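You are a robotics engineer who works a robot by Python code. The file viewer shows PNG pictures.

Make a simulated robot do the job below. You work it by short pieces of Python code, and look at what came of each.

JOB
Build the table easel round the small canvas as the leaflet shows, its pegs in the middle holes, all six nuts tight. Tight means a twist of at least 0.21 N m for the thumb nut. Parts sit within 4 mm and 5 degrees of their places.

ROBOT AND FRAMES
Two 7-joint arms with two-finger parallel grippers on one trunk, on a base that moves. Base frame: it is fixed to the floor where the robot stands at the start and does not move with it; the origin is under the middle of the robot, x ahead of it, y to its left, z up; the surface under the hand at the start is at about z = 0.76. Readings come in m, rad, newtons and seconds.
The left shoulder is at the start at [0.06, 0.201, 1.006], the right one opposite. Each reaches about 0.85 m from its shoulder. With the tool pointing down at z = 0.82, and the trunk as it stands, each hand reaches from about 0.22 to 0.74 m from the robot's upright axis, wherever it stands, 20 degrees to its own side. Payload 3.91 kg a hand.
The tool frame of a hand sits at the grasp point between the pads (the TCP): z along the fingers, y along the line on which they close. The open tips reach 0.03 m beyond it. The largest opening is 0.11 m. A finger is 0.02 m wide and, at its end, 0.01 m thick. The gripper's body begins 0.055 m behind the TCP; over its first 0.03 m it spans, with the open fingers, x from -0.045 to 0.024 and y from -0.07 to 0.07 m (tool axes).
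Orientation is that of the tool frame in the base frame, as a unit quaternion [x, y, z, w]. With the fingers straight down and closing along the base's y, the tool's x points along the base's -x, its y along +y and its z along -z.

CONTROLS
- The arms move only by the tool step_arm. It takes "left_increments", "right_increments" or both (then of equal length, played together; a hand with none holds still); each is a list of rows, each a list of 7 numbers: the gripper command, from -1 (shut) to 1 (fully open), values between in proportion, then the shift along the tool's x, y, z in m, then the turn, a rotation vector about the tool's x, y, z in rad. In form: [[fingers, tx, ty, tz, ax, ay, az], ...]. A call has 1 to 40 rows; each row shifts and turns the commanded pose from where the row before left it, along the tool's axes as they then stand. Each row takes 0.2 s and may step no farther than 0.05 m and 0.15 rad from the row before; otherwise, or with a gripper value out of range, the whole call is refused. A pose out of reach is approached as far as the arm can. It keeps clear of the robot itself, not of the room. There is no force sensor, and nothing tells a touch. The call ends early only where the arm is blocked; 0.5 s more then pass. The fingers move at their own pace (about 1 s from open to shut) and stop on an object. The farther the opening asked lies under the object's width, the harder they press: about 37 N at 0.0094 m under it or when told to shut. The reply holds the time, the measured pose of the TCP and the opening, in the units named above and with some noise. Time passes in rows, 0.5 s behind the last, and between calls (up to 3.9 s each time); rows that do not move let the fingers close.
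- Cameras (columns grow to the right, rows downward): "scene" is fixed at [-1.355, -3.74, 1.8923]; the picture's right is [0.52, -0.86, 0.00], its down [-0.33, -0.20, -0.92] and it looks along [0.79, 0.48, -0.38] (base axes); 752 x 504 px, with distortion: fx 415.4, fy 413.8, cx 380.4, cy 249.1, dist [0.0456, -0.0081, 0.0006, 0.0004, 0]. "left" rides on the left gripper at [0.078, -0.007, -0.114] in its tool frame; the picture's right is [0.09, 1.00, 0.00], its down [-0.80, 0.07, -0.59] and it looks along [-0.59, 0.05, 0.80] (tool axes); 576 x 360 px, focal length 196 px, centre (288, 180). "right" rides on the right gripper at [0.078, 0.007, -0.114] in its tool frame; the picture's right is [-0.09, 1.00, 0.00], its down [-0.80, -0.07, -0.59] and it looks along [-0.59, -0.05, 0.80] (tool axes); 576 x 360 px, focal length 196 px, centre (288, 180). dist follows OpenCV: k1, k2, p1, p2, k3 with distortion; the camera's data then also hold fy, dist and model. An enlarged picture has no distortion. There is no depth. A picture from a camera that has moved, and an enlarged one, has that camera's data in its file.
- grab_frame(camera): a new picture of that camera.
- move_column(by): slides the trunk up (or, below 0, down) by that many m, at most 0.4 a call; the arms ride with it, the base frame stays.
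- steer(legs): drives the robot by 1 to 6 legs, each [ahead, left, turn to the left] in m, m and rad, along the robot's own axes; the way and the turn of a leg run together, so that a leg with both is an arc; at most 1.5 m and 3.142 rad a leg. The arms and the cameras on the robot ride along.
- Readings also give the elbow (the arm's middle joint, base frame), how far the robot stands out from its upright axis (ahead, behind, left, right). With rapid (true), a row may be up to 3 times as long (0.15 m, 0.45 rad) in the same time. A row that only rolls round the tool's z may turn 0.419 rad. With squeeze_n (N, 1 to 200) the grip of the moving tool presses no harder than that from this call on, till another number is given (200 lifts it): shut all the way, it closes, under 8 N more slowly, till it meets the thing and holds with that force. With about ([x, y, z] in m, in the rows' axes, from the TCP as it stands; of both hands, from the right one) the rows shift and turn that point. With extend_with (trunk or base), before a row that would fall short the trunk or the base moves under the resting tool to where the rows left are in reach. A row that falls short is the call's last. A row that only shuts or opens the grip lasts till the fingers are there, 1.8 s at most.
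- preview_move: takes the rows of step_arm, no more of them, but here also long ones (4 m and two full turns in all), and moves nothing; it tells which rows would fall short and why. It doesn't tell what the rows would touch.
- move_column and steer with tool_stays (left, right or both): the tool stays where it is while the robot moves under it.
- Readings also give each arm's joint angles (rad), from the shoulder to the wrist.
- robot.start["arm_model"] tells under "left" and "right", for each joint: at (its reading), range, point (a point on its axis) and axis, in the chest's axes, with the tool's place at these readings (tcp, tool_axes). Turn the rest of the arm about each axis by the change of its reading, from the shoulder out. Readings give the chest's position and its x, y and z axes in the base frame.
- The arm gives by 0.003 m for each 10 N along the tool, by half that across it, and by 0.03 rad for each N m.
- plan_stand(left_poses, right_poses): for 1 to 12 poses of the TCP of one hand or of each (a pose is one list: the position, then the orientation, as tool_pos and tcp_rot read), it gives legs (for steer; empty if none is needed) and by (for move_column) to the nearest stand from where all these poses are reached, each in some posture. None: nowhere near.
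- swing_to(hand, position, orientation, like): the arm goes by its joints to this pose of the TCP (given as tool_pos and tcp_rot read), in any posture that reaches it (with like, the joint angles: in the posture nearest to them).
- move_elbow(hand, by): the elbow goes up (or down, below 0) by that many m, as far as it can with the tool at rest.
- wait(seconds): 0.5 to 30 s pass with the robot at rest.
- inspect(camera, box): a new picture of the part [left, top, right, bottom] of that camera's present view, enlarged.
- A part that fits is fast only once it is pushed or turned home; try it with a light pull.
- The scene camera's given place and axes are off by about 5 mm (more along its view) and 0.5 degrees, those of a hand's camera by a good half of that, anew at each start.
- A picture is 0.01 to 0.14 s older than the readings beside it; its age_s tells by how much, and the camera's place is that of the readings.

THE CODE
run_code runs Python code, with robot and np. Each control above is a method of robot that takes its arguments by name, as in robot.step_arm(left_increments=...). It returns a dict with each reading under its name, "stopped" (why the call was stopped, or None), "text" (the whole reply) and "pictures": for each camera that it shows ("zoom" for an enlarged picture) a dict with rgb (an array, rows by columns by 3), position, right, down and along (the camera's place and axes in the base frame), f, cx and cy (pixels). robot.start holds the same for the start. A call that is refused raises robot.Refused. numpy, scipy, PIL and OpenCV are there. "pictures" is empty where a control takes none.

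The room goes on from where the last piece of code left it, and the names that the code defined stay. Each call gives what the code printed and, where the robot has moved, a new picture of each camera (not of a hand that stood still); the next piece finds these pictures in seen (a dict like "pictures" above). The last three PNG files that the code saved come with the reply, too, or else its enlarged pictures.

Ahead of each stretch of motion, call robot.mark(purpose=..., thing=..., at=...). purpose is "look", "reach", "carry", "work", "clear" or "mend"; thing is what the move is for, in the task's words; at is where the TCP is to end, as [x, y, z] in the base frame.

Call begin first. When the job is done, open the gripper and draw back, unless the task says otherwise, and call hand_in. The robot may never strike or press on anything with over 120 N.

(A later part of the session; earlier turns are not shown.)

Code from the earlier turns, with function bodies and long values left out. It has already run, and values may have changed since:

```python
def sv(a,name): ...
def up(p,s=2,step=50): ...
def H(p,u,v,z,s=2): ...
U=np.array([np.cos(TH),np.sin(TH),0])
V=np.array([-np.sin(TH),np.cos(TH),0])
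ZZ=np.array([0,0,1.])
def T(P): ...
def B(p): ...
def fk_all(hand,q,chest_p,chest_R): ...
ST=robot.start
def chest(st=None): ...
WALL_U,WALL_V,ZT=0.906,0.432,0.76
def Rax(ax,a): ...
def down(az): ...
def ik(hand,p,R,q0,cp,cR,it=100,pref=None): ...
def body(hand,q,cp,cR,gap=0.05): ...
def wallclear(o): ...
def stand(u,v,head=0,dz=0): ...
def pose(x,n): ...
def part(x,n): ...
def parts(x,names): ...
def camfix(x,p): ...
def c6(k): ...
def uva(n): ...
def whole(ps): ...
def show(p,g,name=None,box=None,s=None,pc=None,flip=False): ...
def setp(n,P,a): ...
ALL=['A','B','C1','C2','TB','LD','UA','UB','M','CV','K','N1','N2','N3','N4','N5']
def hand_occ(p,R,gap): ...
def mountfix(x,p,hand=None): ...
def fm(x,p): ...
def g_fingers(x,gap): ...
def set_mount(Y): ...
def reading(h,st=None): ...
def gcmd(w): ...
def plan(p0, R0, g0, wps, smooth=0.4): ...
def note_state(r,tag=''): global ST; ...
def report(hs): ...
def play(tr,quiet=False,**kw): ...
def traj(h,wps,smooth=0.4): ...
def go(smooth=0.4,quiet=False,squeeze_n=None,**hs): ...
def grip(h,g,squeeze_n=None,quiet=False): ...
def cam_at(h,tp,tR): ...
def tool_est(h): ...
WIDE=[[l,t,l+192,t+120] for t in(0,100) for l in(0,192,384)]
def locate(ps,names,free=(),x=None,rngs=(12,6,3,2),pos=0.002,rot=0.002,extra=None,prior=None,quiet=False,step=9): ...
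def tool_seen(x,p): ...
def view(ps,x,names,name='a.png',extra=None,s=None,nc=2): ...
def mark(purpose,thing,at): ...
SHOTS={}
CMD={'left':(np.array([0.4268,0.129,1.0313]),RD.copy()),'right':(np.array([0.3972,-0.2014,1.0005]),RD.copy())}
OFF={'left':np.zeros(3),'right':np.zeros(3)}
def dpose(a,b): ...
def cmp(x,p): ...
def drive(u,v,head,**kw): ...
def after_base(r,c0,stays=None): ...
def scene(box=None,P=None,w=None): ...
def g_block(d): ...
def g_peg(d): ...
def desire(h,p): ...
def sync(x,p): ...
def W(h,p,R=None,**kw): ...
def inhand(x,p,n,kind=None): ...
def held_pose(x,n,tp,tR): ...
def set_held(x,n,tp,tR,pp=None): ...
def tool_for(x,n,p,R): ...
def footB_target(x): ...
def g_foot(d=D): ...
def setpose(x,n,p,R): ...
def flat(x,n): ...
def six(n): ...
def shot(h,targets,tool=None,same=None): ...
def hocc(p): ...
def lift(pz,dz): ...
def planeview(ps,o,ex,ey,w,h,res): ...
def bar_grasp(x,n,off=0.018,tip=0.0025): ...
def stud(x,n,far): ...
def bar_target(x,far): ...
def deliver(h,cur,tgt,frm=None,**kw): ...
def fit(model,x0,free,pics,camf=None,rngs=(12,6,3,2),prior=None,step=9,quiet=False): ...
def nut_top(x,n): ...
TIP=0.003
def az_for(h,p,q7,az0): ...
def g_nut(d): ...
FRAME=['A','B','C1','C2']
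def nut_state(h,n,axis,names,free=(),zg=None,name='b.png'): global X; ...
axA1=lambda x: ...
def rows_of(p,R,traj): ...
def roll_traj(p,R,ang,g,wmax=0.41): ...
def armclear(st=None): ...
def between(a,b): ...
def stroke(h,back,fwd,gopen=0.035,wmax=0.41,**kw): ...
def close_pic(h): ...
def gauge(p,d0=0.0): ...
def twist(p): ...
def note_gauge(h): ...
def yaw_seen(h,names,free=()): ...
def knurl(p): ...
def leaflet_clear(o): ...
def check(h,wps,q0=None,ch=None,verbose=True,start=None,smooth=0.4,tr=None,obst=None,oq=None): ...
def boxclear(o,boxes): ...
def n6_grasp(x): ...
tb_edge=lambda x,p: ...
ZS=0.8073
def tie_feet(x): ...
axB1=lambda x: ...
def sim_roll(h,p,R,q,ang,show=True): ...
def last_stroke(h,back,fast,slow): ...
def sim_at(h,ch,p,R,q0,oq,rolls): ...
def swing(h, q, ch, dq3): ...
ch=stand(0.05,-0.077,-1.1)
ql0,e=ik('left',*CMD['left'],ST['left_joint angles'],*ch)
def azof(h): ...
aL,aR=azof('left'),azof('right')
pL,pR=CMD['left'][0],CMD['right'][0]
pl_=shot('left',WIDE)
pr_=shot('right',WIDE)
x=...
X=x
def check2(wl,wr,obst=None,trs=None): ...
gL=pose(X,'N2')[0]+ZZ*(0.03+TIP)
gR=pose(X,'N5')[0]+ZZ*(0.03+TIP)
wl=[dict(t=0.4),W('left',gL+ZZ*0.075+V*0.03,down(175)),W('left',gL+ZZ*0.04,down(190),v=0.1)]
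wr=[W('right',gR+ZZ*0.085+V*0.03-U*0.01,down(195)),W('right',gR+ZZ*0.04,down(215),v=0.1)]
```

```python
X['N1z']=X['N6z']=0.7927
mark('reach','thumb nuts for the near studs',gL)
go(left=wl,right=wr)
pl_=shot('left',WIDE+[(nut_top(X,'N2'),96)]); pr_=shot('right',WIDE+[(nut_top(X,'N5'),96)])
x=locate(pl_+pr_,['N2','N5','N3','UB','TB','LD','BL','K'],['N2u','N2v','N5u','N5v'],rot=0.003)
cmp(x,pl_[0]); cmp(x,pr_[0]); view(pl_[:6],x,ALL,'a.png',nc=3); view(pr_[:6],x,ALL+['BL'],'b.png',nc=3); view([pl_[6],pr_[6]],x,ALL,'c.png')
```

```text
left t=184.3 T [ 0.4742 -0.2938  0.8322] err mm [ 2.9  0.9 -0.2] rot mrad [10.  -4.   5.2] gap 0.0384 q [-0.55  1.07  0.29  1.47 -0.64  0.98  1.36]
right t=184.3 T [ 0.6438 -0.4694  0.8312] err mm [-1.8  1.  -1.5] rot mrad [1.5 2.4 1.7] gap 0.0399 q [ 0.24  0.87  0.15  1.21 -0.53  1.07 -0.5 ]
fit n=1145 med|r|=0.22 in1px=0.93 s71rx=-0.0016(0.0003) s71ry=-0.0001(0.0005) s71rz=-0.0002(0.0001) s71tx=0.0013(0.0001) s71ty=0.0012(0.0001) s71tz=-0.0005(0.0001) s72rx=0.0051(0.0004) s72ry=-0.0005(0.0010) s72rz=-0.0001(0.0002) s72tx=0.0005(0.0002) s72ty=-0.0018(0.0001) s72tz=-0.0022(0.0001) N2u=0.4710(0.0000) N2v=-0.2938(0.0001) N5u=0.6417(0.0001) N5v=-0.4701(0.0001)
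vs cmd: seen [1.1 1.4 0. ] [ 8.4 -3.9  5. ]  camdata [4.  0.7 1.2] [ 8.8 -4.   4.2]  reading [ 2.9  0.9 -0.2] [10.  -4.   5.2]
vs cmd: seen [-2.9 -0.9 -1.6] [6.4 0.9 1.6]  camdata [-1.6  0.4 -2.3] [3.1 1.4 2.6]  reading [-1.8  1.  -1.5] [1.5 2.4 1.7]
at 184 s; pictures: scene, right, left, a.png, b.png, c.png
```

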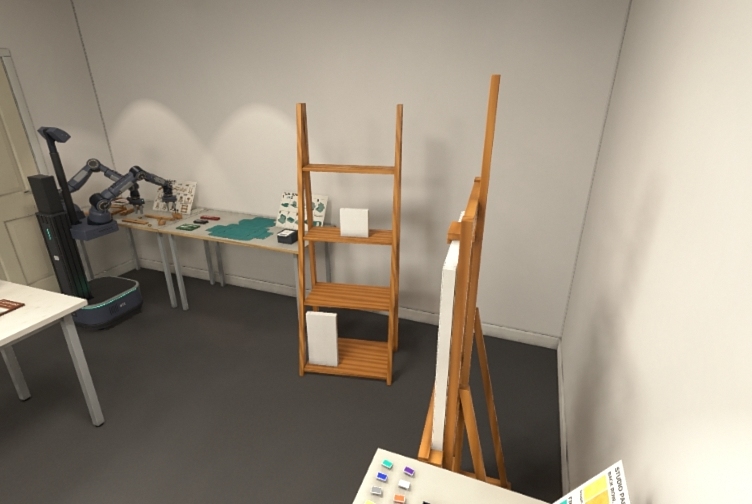

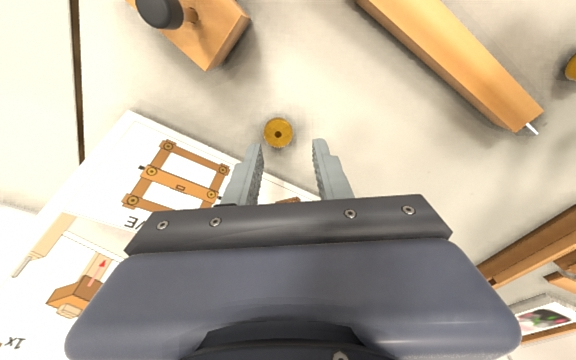

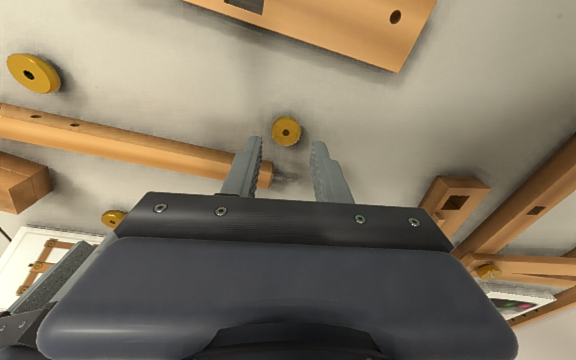

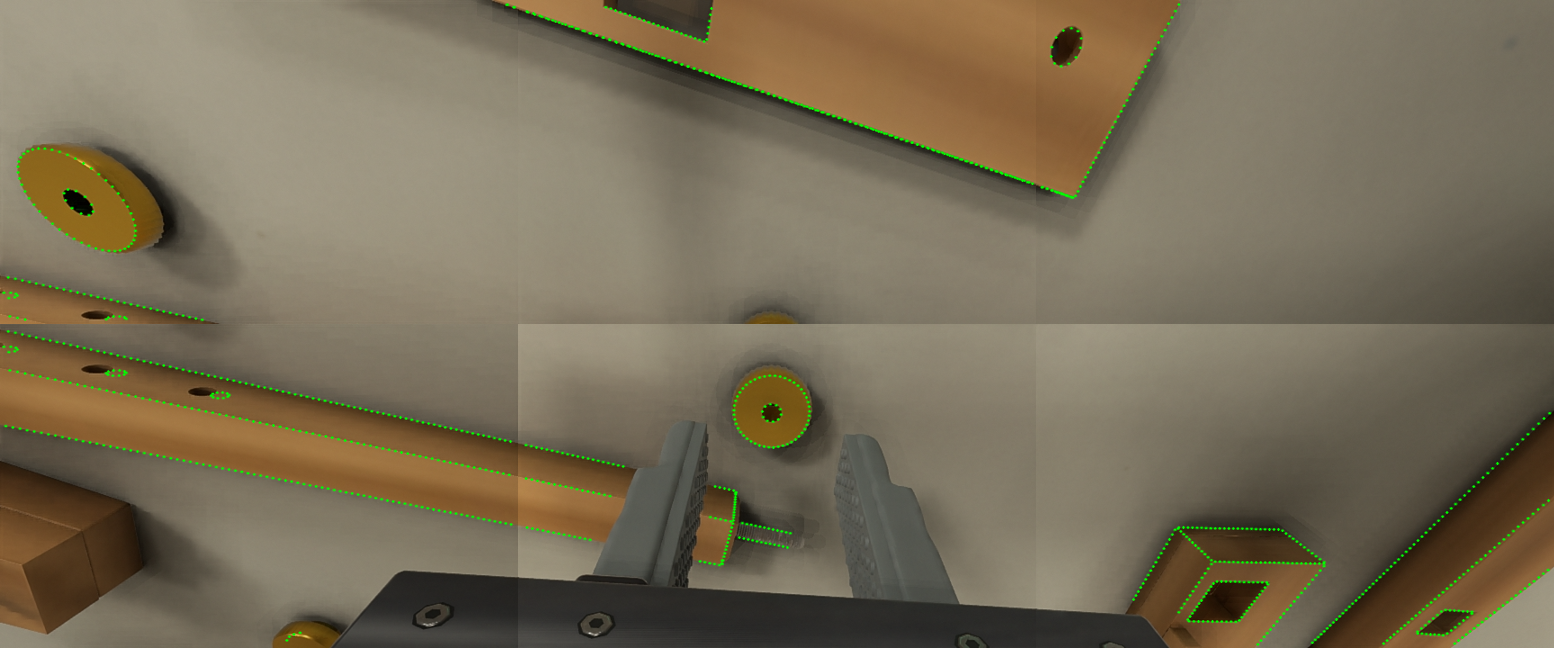

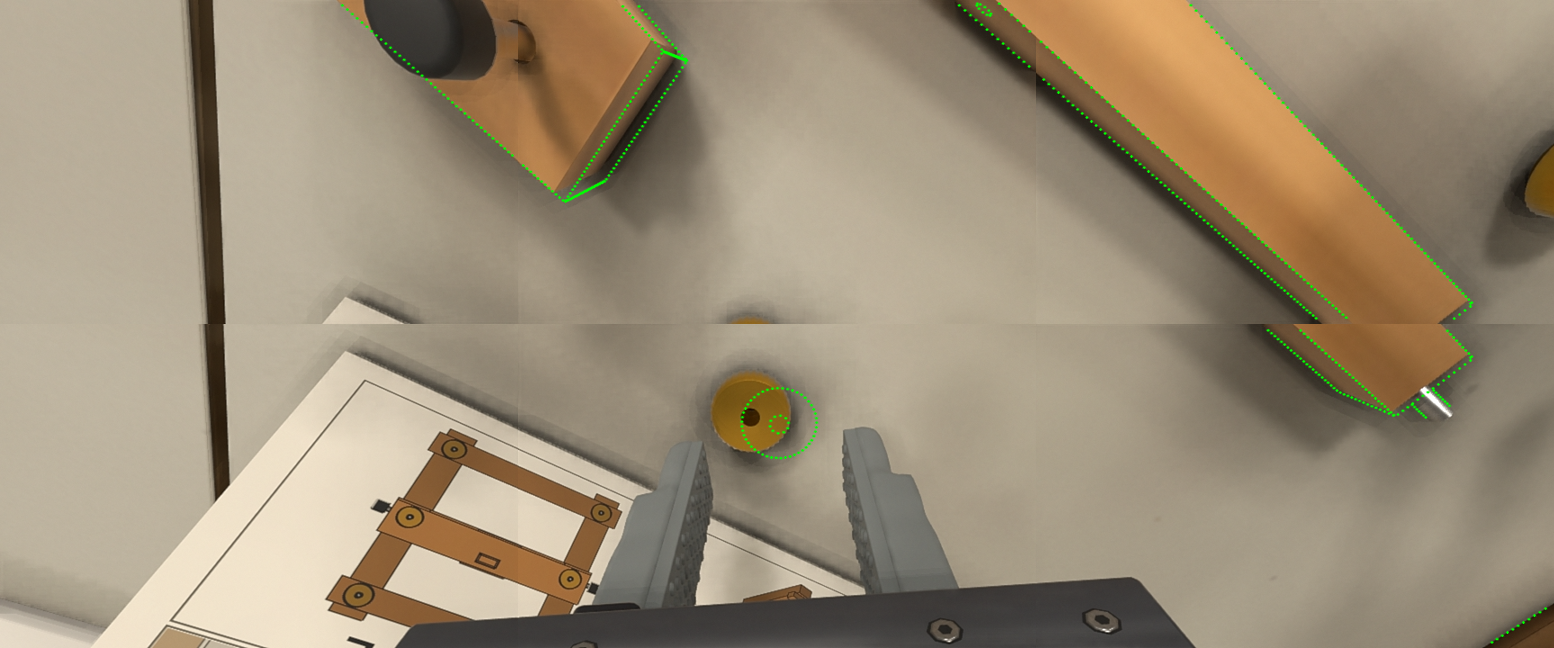

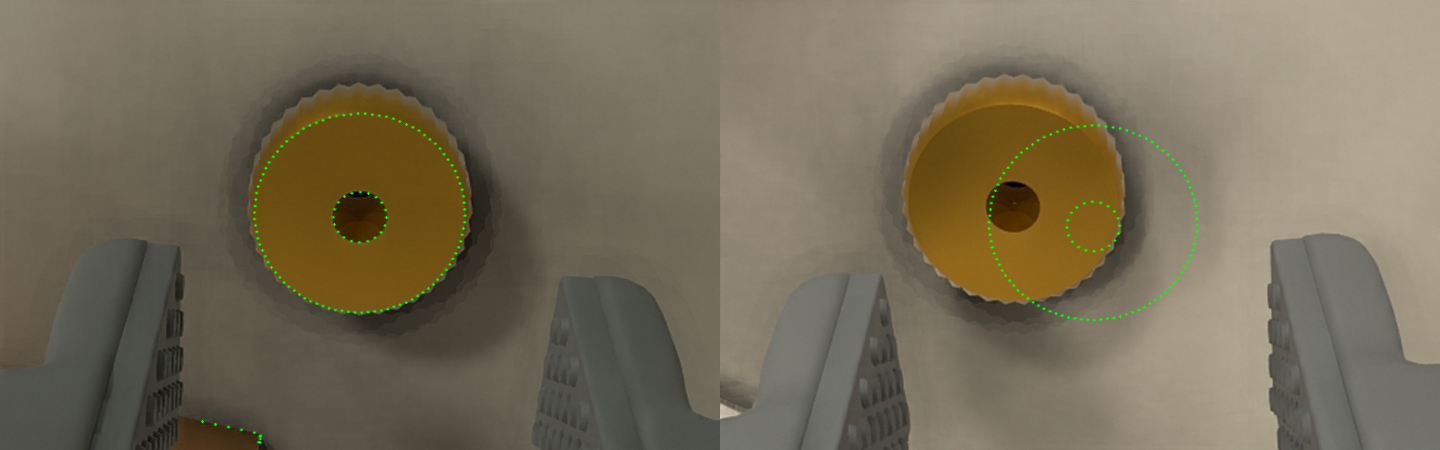

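```python
x=dict(X); 
for k in c6('s71'): x[k]=0.
n5=T(H(pr_[6],293,207,ZT+X['nH'],1.25)); x.update(N5u=n5[0],N5v=n5[1],uH=0.078,uh=0.0062,uD=0.0295)
x=locate(pl_+pr_+SHOTS['s3']+SHOTS['s28'],['N2','N5','N3','UB','TB','LD','BL','K'],['N2u','N2v','N5u','N5v','uH','uD','uh']+uva('BL'),x=x,rot=0.003,rngs=(20,10,5,2))
cmp(x,pl_[0]); cmp(x,pr_[0]); view([pl_[3],pr_[0],pr_[1],pr_[6]],x,ALL+['BL'],'a.png')
p10=shot('right',[[0,205,160,345]])[0]; sv(up(p10)[::-1,::-1].copy(),'b.png')
```

```text
fit n=2925 med|r|=0.23 in1px=0.95 s28rx=0.0037(0.0007) s28ry=-0.0007(0.0007) s28rz=-0.0021(0.0005) s28tx=-0.0003(0.0001) s28ty=-0.0008(0.0002) s28tz=-0.0006(0.0002) s3rx=0.0021(0.0003) s3ry=0.0003(0.0005) s3rz=-0.0006(0.0001) s3tx=-0.0019(0.0002) s3ty=0.0004(0.0002) s3tz=-0.0013(0.0001) s71rx=-0.0016(0.0003) s71ry=-0.0002(0.0006) s71rz=-0.0002(0.0002) s71tx=0.0013(0.0001) s71ty=0.0011(0.0001) s71tz=-0.0005(0.0001) s72rx=0.0003(0.0005) s72ry=-0.0003(0.0009) s72rz=0.0015(0.0002) s72tx=0.0003(0.0002) s72ty=0.0019(0.0001) s72tz=-0.0014(0.0001) N2u=0.4710(0.0000) N2v=-0.2938(0.0001) N5u=0.6449(0.0001) N5v=-0.4769(0.0001) uH=0.0777(0.0001) uD=0.0298(0.0002) uh=0.0065(0.0001) BLu=0.5910(0.0001) BLv=-0.5776(0.0001) BLa=1.3263(0.0012)
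vs cmd: seen [1.1 1.4 0. ] [ 8.4 -3.9  4.9]  camdata [4.  0.7 1.2] [ 8.8 -4.   4.2]  reading [ 2.9  0.9 -0.2] [10.  -4.   5.2]
vs cmd: seen [-2.6  2.3 -1.1] [1.8 2.  3.1]  camdata [-1.6  0.4 -2.3] [3.1 1.4 2.6]  reading [-1.8  1.  -1.5] [1.5 2.4 1.7]
at 184 s; pictures: a.png, b.png
```

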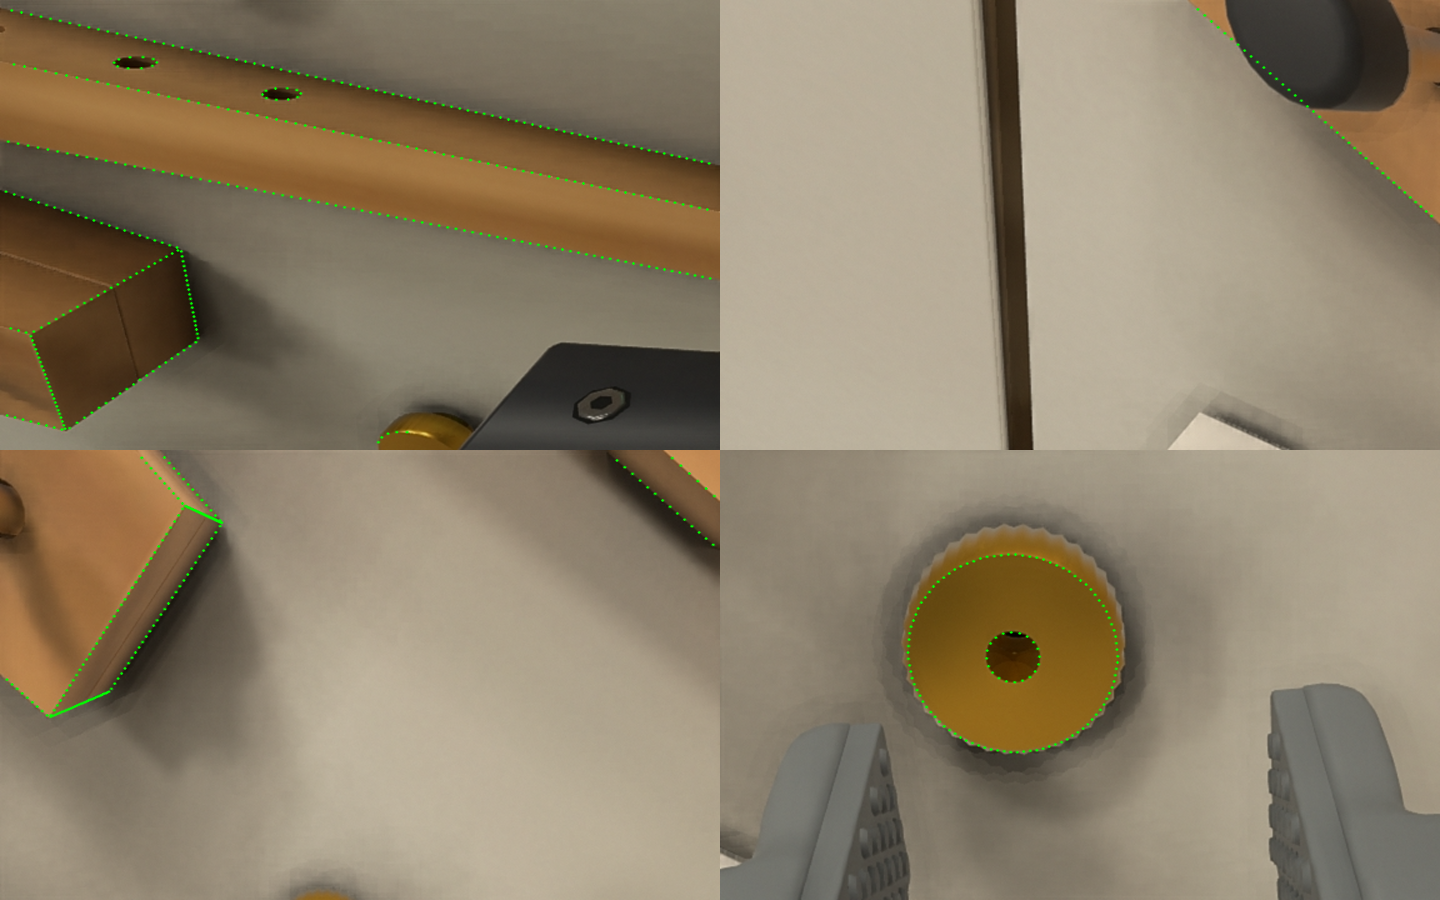

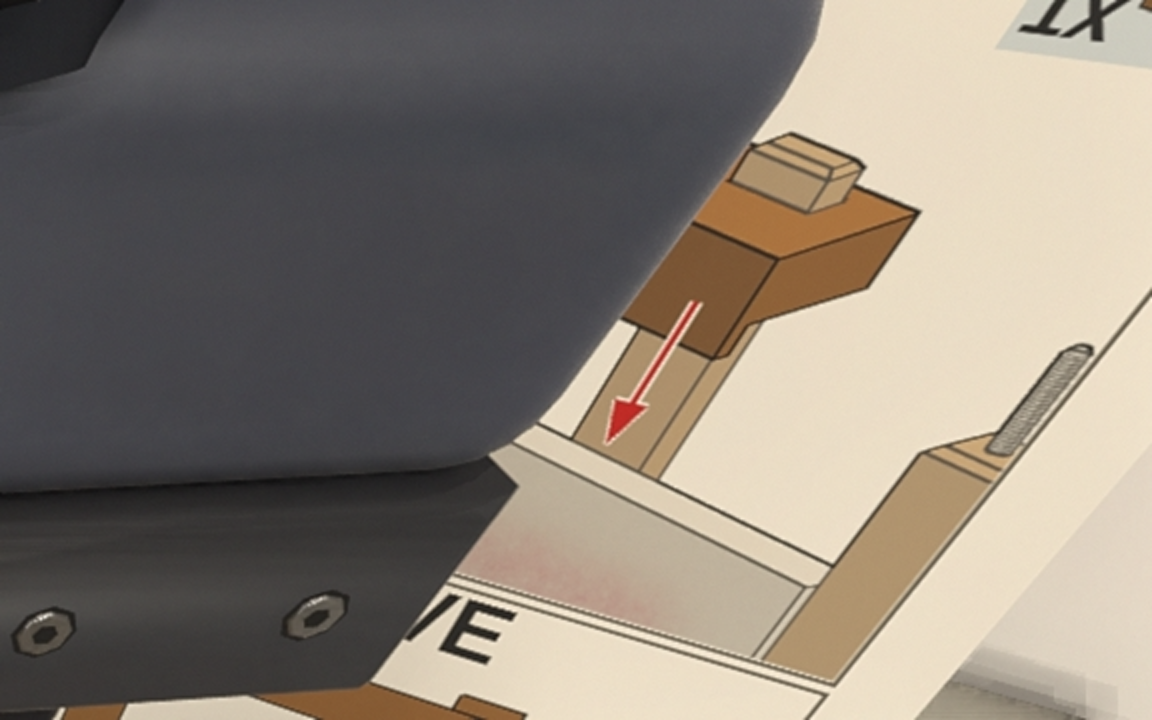

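```python
X=x; sync(x,pl_[0]); sync(x,pr_[0])
gL=pose(X,'N2')[0]+ZZ*(0.03+TIP); gR=pose(X,'N5')[0]+ZZ*(0.03+TIP)
mark('reach','thumb nuts for the near studs',gL)
go(left=[W('left',gL,down(190),v=0.06)],right=[W('right',gR+ZZ*0.025,down(215),v=0.05),W('right',gR,v=0.06)])
play({h:[(*CMD[h],0.0)] for h in CMD})
axA0=lambda x:stud(x,'A',0); axB0=lambda x:stud(x,'B',0)
OFF['left']=B([-0.0006,0.0008,0.0003]); OFF['right']=B([-0.0028,0.0004,0.0]); ROFF={'left':Rax(U,0.2),'right':np.eye(3)}
hL=np.r_[axA0(X)[:2],ZS+0.008+0.033]; hR=np.r_[axB0(X)[:2],ZS+0.008+0.033]
wl=[W('left',gL+ZZ*0.07,down(205),v=0.15),W('left',hL+ZZ*0.015,down(325)),W('left',hL,down(335),v=0.05)]
wr=[W('right',gR+ZZ*0.075,v=0.12),dict(t=0.7),W('right',hR+ZZ*0.015,down(280)),W('right',hR,v=0.05)]
check2(wl,wr)
```

```text
left t=185.9 T [ 0.4736 -0.2945  0.7926] err mm [ 3.7  0.7 -0.4] rot mrad [ 6.4 -3.9  6.1] gap 0.0384 q [-0.53  1.14  0.28  1.48 -0.68  0.9   1.38]
right t=185.9 T [ 0.6488 -0.4793  0.7933] err mm [ 1.3 -0.  -0.8] rot mrad [3.3 4.4 2.9] gap 0.0399 q [ 0.27  0.94  0.14  1.2  -0.55  1.   -0.51]
left t=186.8 T [ 0.474  -0.2944  0.7929] err mm [ 4.1  0.8 -0.1] rot mrad [6.4 0.1 2.2] gap 0.0251 q [-0.53  1.14  0.28  1.48 -0.68  0.91  1.37]
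right t=186.8 T [ 0.6488 -0.4796  0.793 ] err mm [ 1.3 -0.3 -1.1] rot mrad [5.3 4.8 2.9] gap 0.0261 q [ 0.27  0.94  0.14  1.2  -0.55  1.01 -0.51]
rows 24 ik 0.0002 wall 0.170 wrist/left leaflet 0.029 fing arms 0.085 wrist-wrist obst 9.000  [ 0.08  0.21 -0.51  2.22 -0.35  0.58  2.41] [-0.64  1.07  0.44  1.56 -0.72  1.01 -0.29]
   every row is in reach
at 187 s; pictures: scene, right, left
```

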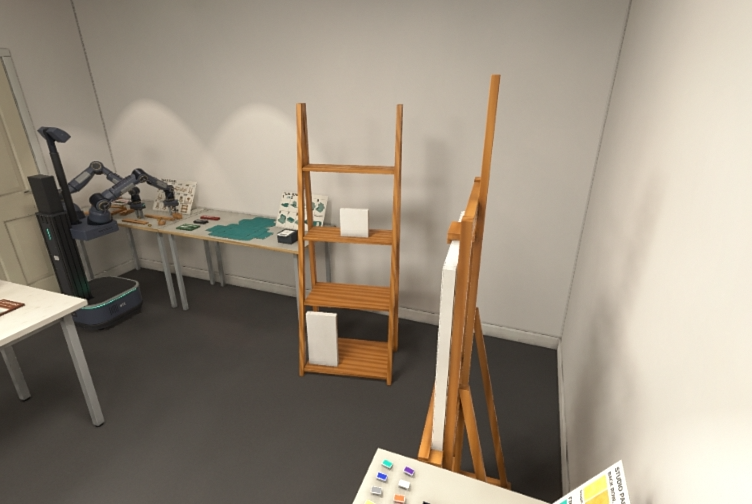

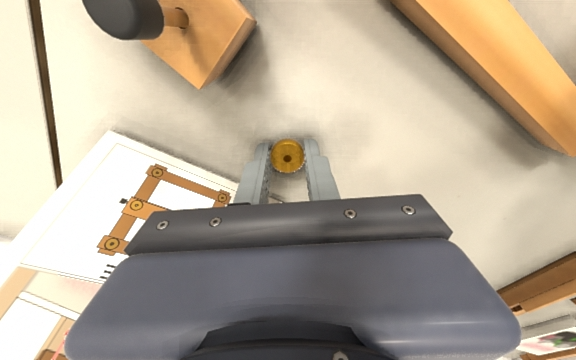

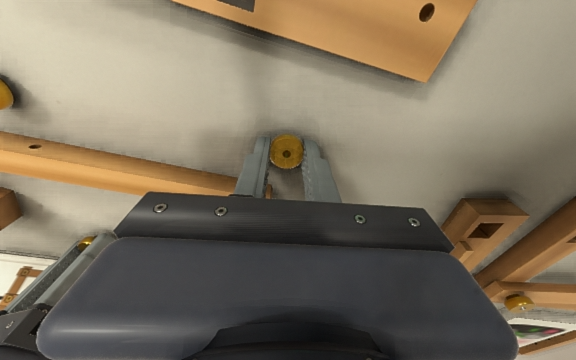

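```python
mark('carry','thumb nuts for the near studs',hL)
go(left=wl,right=wr)
def held_nut(x,n,p):
    y,_=gauge(p); tp,tR=tool_seen(x,p); top=tp+tR@np.array([y['x'],y['y'],y['z']]); setpose(x,n,top+tR[:,2]*x['nH'],np.eye(3)); print('   in tool',np.round([y['x']*1e3,y['y']*1e3,y['z']*1e3],1)); return y
CL=[240,124,336,184]
pl_=shot('left',WIDE+[CL]); pr_=shot('right',WIDE+[CL])
x=dict(X); held_nut(x,'N2',pl_[-1]); held_nut(x,'N5',pr_[-1])
x=locate(pl_+pr_,FRAME+['M','LD','TB','N1','N6','UA'],x=x,rot=0.004,pos=0.003,extra=lambda x,p:parts(x,['N2','N5']).occ())
cmp(x,pl_[0]); cmp(x,pr_[0]); yL=held_nut(x,'N2',pl_[-1]); yR=held_nut(x,'N5',pr_[-1])
print(T(pose(x,'N2')[0]-axA0(x))*1000,T(pose(x,'N5')[0]-axB0(x))*1000)
view(pl_[:6],x,ALL,'a.png',nc=3); view(pr_[:6],x,ALL,'b.png',nc=3); view([pl_[6],pr_[6]],x,ALL,'c.png')
```

```text
left t=192.6 T [0.3507 0.199  0.8471] err mm [ 0.6 -0.6 -0.9] rot mrad [-0.9 -7.  -2.5] gap 0.0251 q [ 0.04  0.2  -0.55  2.23 -0.34  0.57  2.4 ]
right t=192.6 T [0.3851 0.0045 0.8491] err mm [-0.7 -0.6  0.8] rot mrad [ 5.7 -0.   1.2] gap 0.0261 q [-0.65  1.05  0.43  1.58 -0.71  1.   -0.29]
   in tool [ 1.2 -0.  20. ]
   in tool [-1.  -0.1 20.3]
fit n=1262 med|r|=0.29 in1px=0.82 s74rx=0.0020(0.0010) s74ry=0.0000(0.0014) s74rz=0.0015(0.0004) s74tx=0.0008(0.0003) s74ty=-0.0006(0.0002) s74tz=-0.0013(0.0001) s75rx=-0.0026(0.0006) s75ry=-0.0040(0.0007) s75rz=0.0008(0.0002) s75tx=0.0005(0.0001) s75ty=-0.0014(0.0001) s75tz=0.0012(0.0001)
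vs cmd: seen [ 0.1  0.1 -1. ] [ 1.2 -7.4 -0.9]  camdata [2.9 2.1 0.3] [ 0.3 -6.7 -0.5]  reading [ 0.6 -0.6 -0.9] [-0.9 -7.  -2.5]
vs cmd: seen [-2.2 -1.4  0.9] [ 2.4 -3.5  2. ]  camdata [-0.7 -1.3 -0. ] [ 3.6 -1.9  1.8]  reading [-0.7 -0.6  0.8] [ 5.7 -0.   1.2]
   in tool [ 1.2 -0.  20. ]
   in tool [-1.  -0.1 20.3]
[ 2.0726 -1.258  32.7896] [ 0.5786 -0.73   34.6442]
at 193 s; pictures: scene, right, left, a.png, b.png, c.png
```

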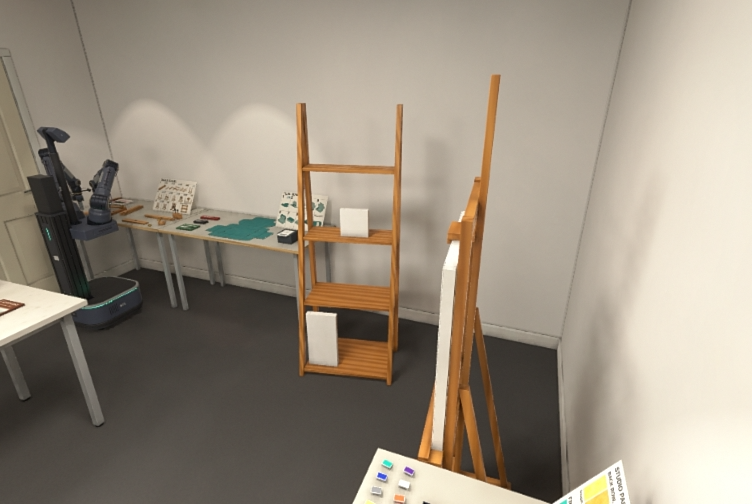

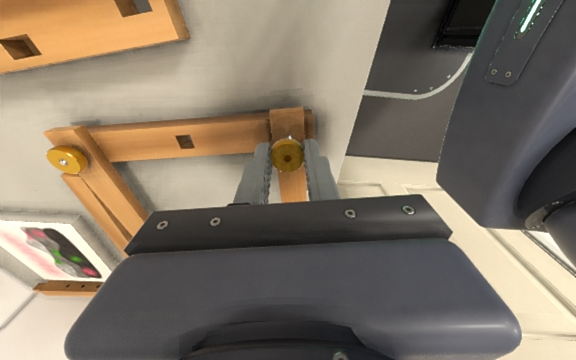

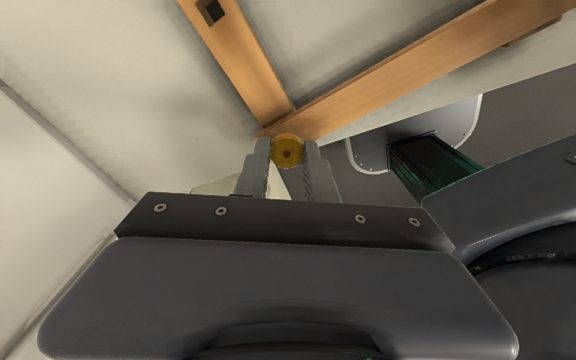

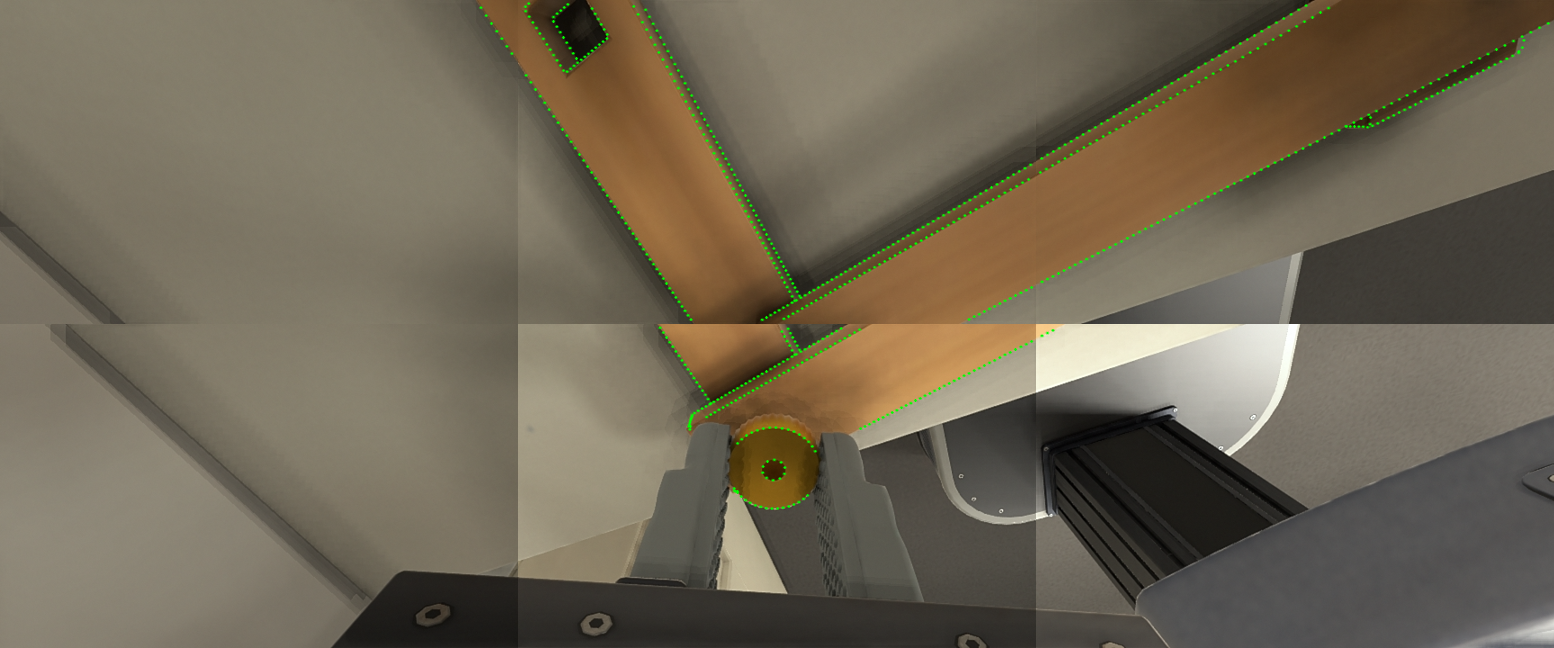

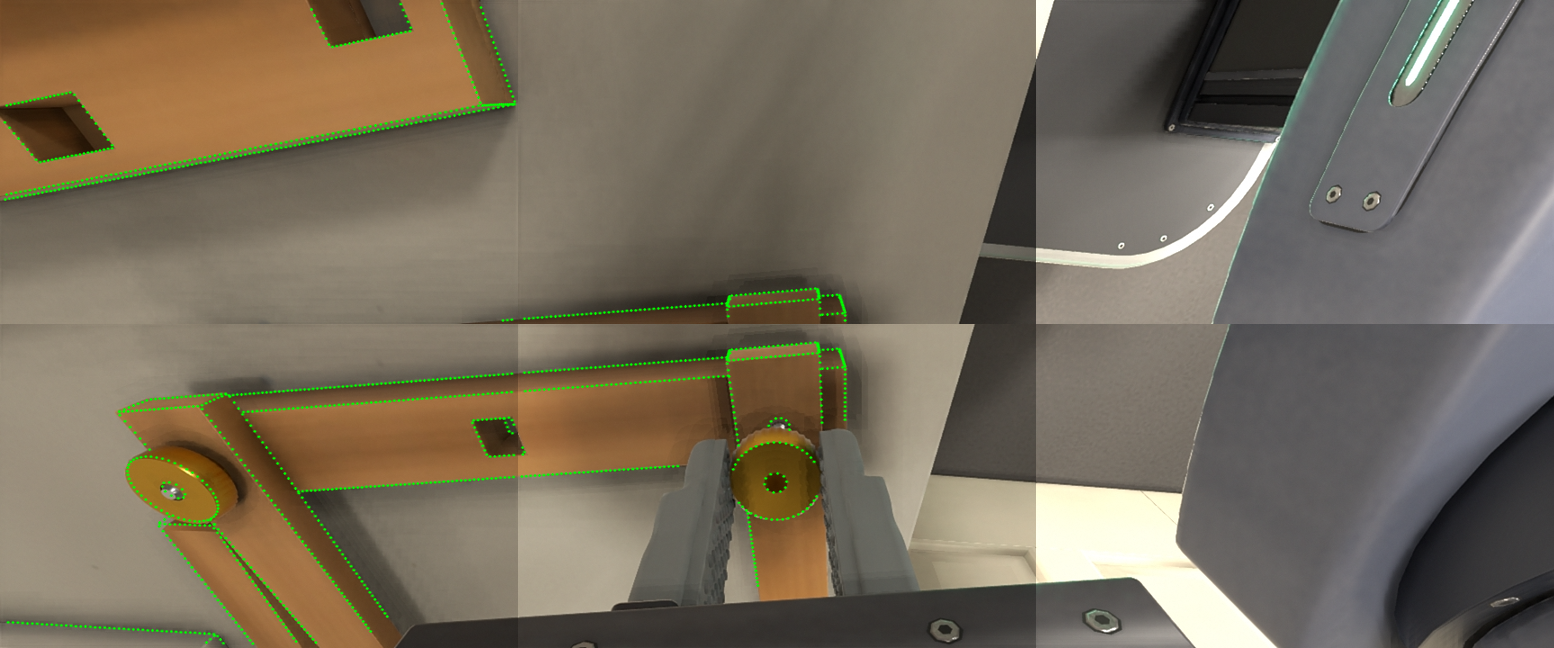

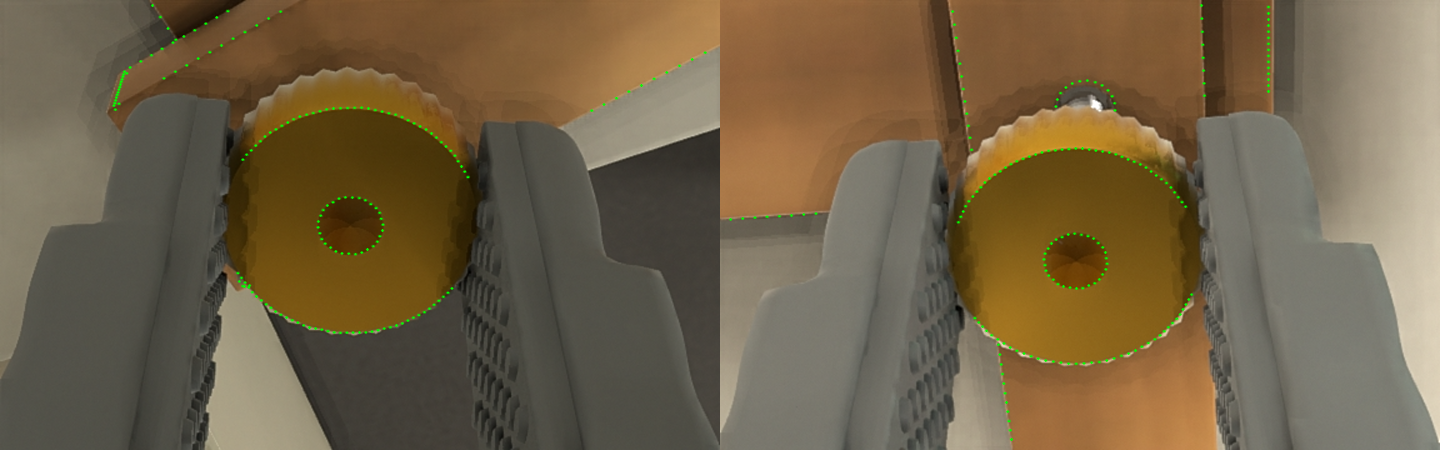

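```python
X=x; sync(x,pl_[0]); sync(x,pr_[0]); W_={}
for h,n,ax in(('left','N2',axA0),('right','N5',axB0)):
    cur=(pose(X,n)[0],np.eye(3)); tg=(np.r_[ax(X)[:2],0.7972],np.eye(3))
    W_[h]=[deliver(h,cur,lift(tg,0.014),v=0.02,t=0.4),deliver(h,cur,tg,v=0.018)]
mark('carry','thumb nuts for the near studs',W_['left'][-1]['p'])
go(**W_)
GA=[]; yL=note_gauge('left'); yR=note_gauge('right')
sim_roll('left',*CMD['left'],np.array(ST['left_joint angles']),6.0)
```

```text
left t=194.6 T [0.3497 0.2007 0.8317] err mm [ 1.6 -0.2  0.2] rot mrad [-0.9 -7.  -2.5] gap 0.0251 q [ 0.08  0.25 -0.55  2.24 -0.32  0.5   2.37]
right t=194.6 T [0.3842 0.0055 0.8308] err mm [-1.1 -0.3  0.8] rot mrad [ 2.8 -0.   1.2] gap 0.026 q [-0.64  1.09  0.43  1.58 -0.75  0.97 -0.26]
   nut top in tool mm [ 1.2  0.  20.2] STUD TIP -2.70 mm twist mrad -1.3
   nut top in tool mm [-0.8 -0.1 19.6] STUD TIP -2.90 mm twist mrad -0.4
0.8 [ 0.23  0.24 -0.37  2.24 -0.42  0.52  1.67] [0.196 0.166 1.307] other 0.049 cam-flange wall 0.168 leaf 0.457
1.6 [ 0.37  0.23 -0.21  2.24 -0.49  0.54  0.93] [0.19  0.175 1.304] other 0.073 cam-flange wall 0.168 leaf 0.475
2.4 [ 0.49  0.23 -0.07  2.24 -0.54  0.56  0.19] [0.184 0.183 1.302] other 0.086 wrist-wrist wall 0.168 leaf 0.475
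3.2 [ 0.61  0.23  0.06  2.24 -0.59  0.57 -0.57] [0.18  0.19  1.299] other 0.085 wrist-wrist wall 0.168 leaf 0.495
4.0 [ 0.73  0.23  0.19  2.24 -0.64  0.59 -1.32] [0.175 0.197 1.296] other 0.085 wrist-wrist wall 0.128 leaf 0.490
4.8 [ 0.84  0.24  0.31  2.24 -0.68  0.61 -2.08] [0.17  0.204 1.293] other 0.086 wrist-wrist wall 0.136 leaf 0.475
5.6 [ 0.95  0.25  0.44  2.24 -0.73  0.63 -2.84] [0.165 0.212 1.289] other 0.086 wrist-wrist wall 0.150 leaf 0.475
at 195 s; pictures: scene, right, left, a.png
```

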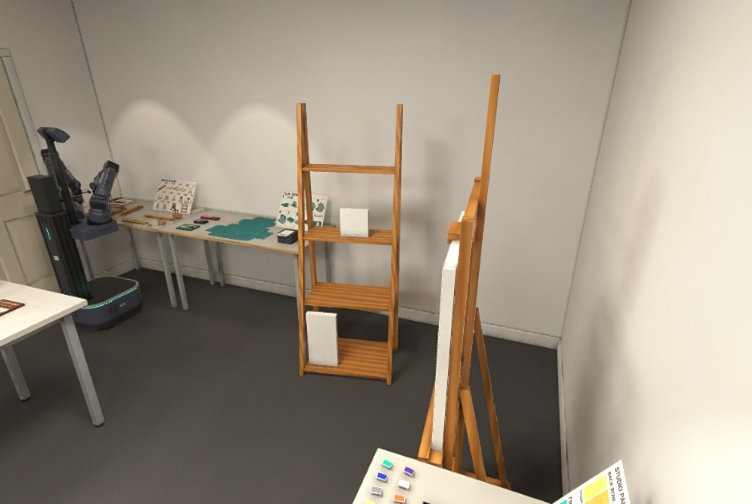

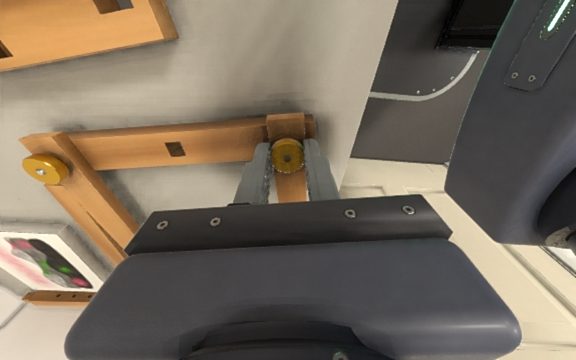

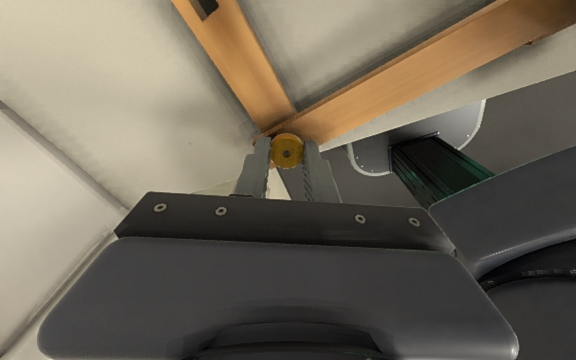

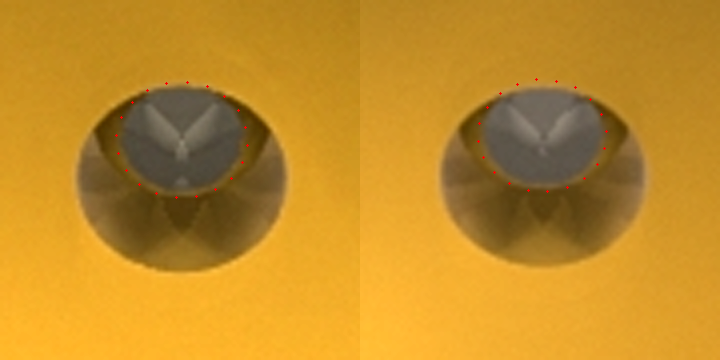

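```python
def start_nut(h,y,back,fwd,dz=0.0022):
    p,R=CMD[h]; p1=p+R[:,0]*y['x']+R[:,1]*y['y']; tr=[(p,R,0.035),(p1,R,0.035)]
    if back: tr+=roll_traj(p1,R,-back,0.035)
    R=tr[-1][1]; p2=p1-ZZ*dz
    play({h:tr+[(p1,R,0.0),(p2,R,0.0)]+roll_traj(p2,R,fwd,0.0)})
mark('work','thumb nut on the near left stud',CMD['left'][0])
GA=[]; start_nut('left',yL,0.25,5.5,0.0028); y=note_gauge('left')
if y['d']>-0.0023:
    for k in range(3):
        stroke('left',5.5,5.5); y=note_gauge('left')
report(['right'])
```

```text
left t=200.3 T [0.3514 0.201  0.8298] err mm [2.3 0.6 1.1] rot mrad [5.  2.4 7.5] gap 0.0266 q [ 0.94  0.25  0.43  2.23 -0.74  0.62 -2.48]
   nut top in tool mm [ 0.2 -0.  20.2] STUD TIP -1.95 mm twist mrad -8.8
left t=208.5 T [0.3507 0.2    0.8284] err mm [ 1.7 -0.4 -0.3] rot mrad [3.1 2.  3.1] gap 0.0265 q [ 0.92  0.26  0.4   2.23 -0.74  0.61 -2.48]
   elbow [0.1698 0.2092 1.2904] clear ((np.float64(0.14936489471225986), 'elbow/left'), (0.0857766714699402, 'wrist-wrist'))
   nut top in tool mm [-0.4  0.  18.8] STUD TIP -1.20 mm twist mrad -2.3
left t=216.8 T [0.3511 0.1997 0.8289] err mm [ 2.  -0.6  0.2] rot mrad [3.5 0.  1.2] gap 0.0265 q [ 0.93  0.25  0.41  2.24 -0.74  0.62 -2.48]
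   elbow [0.168  0.2108 1.2907] clear ((np.float64(0.149228116373241), 'elbow/left'), (0.0854350900034479, 'wrist-wrist'))
   nut top in tool mm [-0.8  0.  20.1] STUD TIP -0.30 mm twist mrad -1.5
left t=224.6 T [0.3508 0.2002 0.8288] err mm [ 1.7 -0.2  0.1] rot mrad [3.1 2.  3.1] gap 0.0265 q [ 0.94  0.26  0.42  2.23 -0.74  0.62 -2.48]
   elbow [0.1674 0.2092 1.2872] clear ((np.float64(0.1481304851657491), 'elbow/left'), (0.0859680479188798, 'wrist-wrist'))
   nut top in tool mm [-0.7  0.  20.5] STUD TIP 0.50 mm twist mrad -6.0
right t=224.6 T [0.3842 0.006  0.8308] err mm [-1.1  0.1  0.8] rot mrad [ 2.8 -2.8 -3.3] gap 0.0254 q [-0.64  1.09  0.43  1.59 -0.75  0.96 -0.26]
at 225 s; pictures: scene, left, a.png
```

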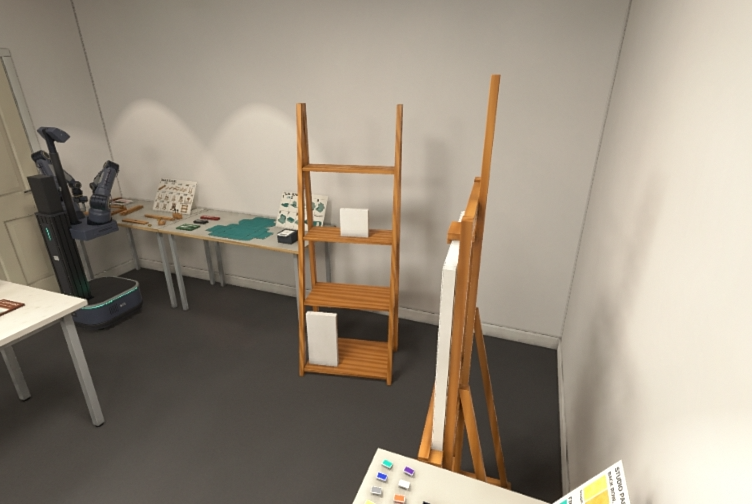

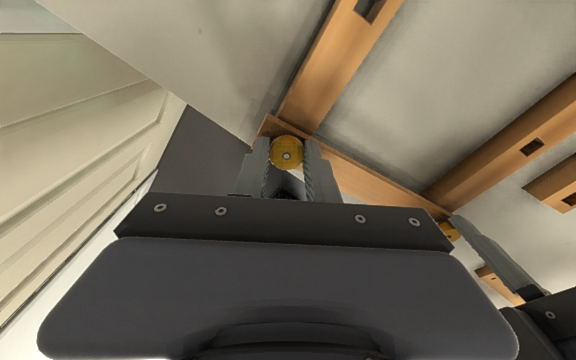

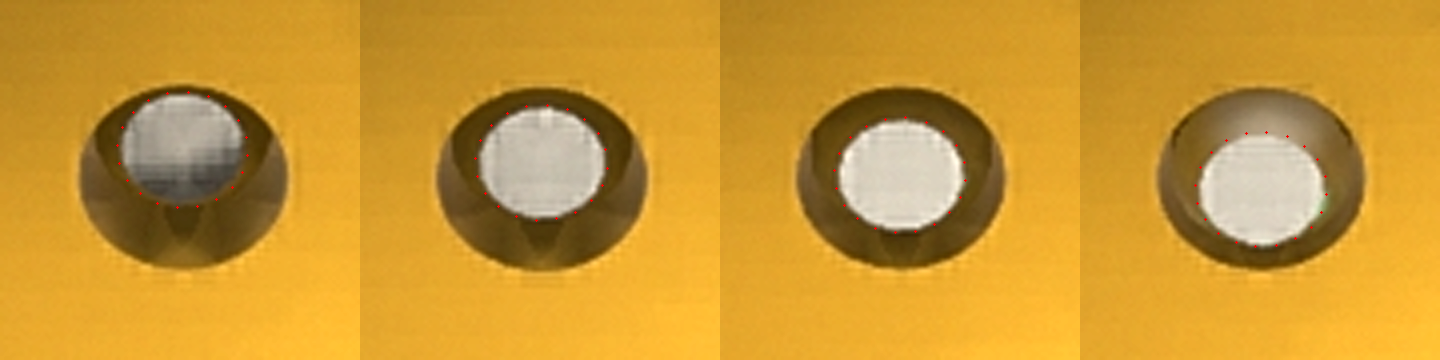

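```python
setpose(X,'N2',np.r_[axA0(X)[:2],0.7927],np.eye(3)); setpose(X,'N5',np.r_[axB0(X)[:2],0.7968],np.eye(3))
mark('work','thumb nut on the near left stud',CMD['left'][0])
last_stroke('left',5.5,4.3,1.2); y=note_gauge('left')
x,ps=yaw_seen('left',FRAME+['LD','N2']); tw0=twist(ps[0])
if y['d']>0.001 and tw0<-8:
    grip('left',0.035); x,ps=yaw_seen('left',FRAME+['LD','N2']); y=note_gauge('left')
```

```text
left t=233.2 T [0.351  0.2006 0.8308] err mm [1.9 0.3 2.1] rot mrad [ 2.4 -4.3 18.3] gap 0.0249 q [ 0.95  0.25  0.43  2.24 -0.74  0.62 -2.46]
   nut top in tool mm [ 0.6  0.  22.4] STUD TIP 1.20 mm twist mrad -18.8
   seen twist -24.7 mrad raw -18.8 pos [-0.  -0.1  0.3] {}
left t=234.5 T [0.3506 0.2006 0.8294] err mm [1.5 0.3 0.7] rot mrad [ 1.9 -2.4  7.5] gap 0.0351 q [ 0.95  0.26  0.43  2.24 -0.74  0.62 -2.48]
   seen twist -10.3 mrad raw -5.6 pos [ 0.1 -0.2 -0.2] {}
   nut top in tool mm [ 0.4 -0.  21.9] STUD TIP 1.25 mm twist mrad -5.6
at 235 s; pictures: scene, left, a.png
```

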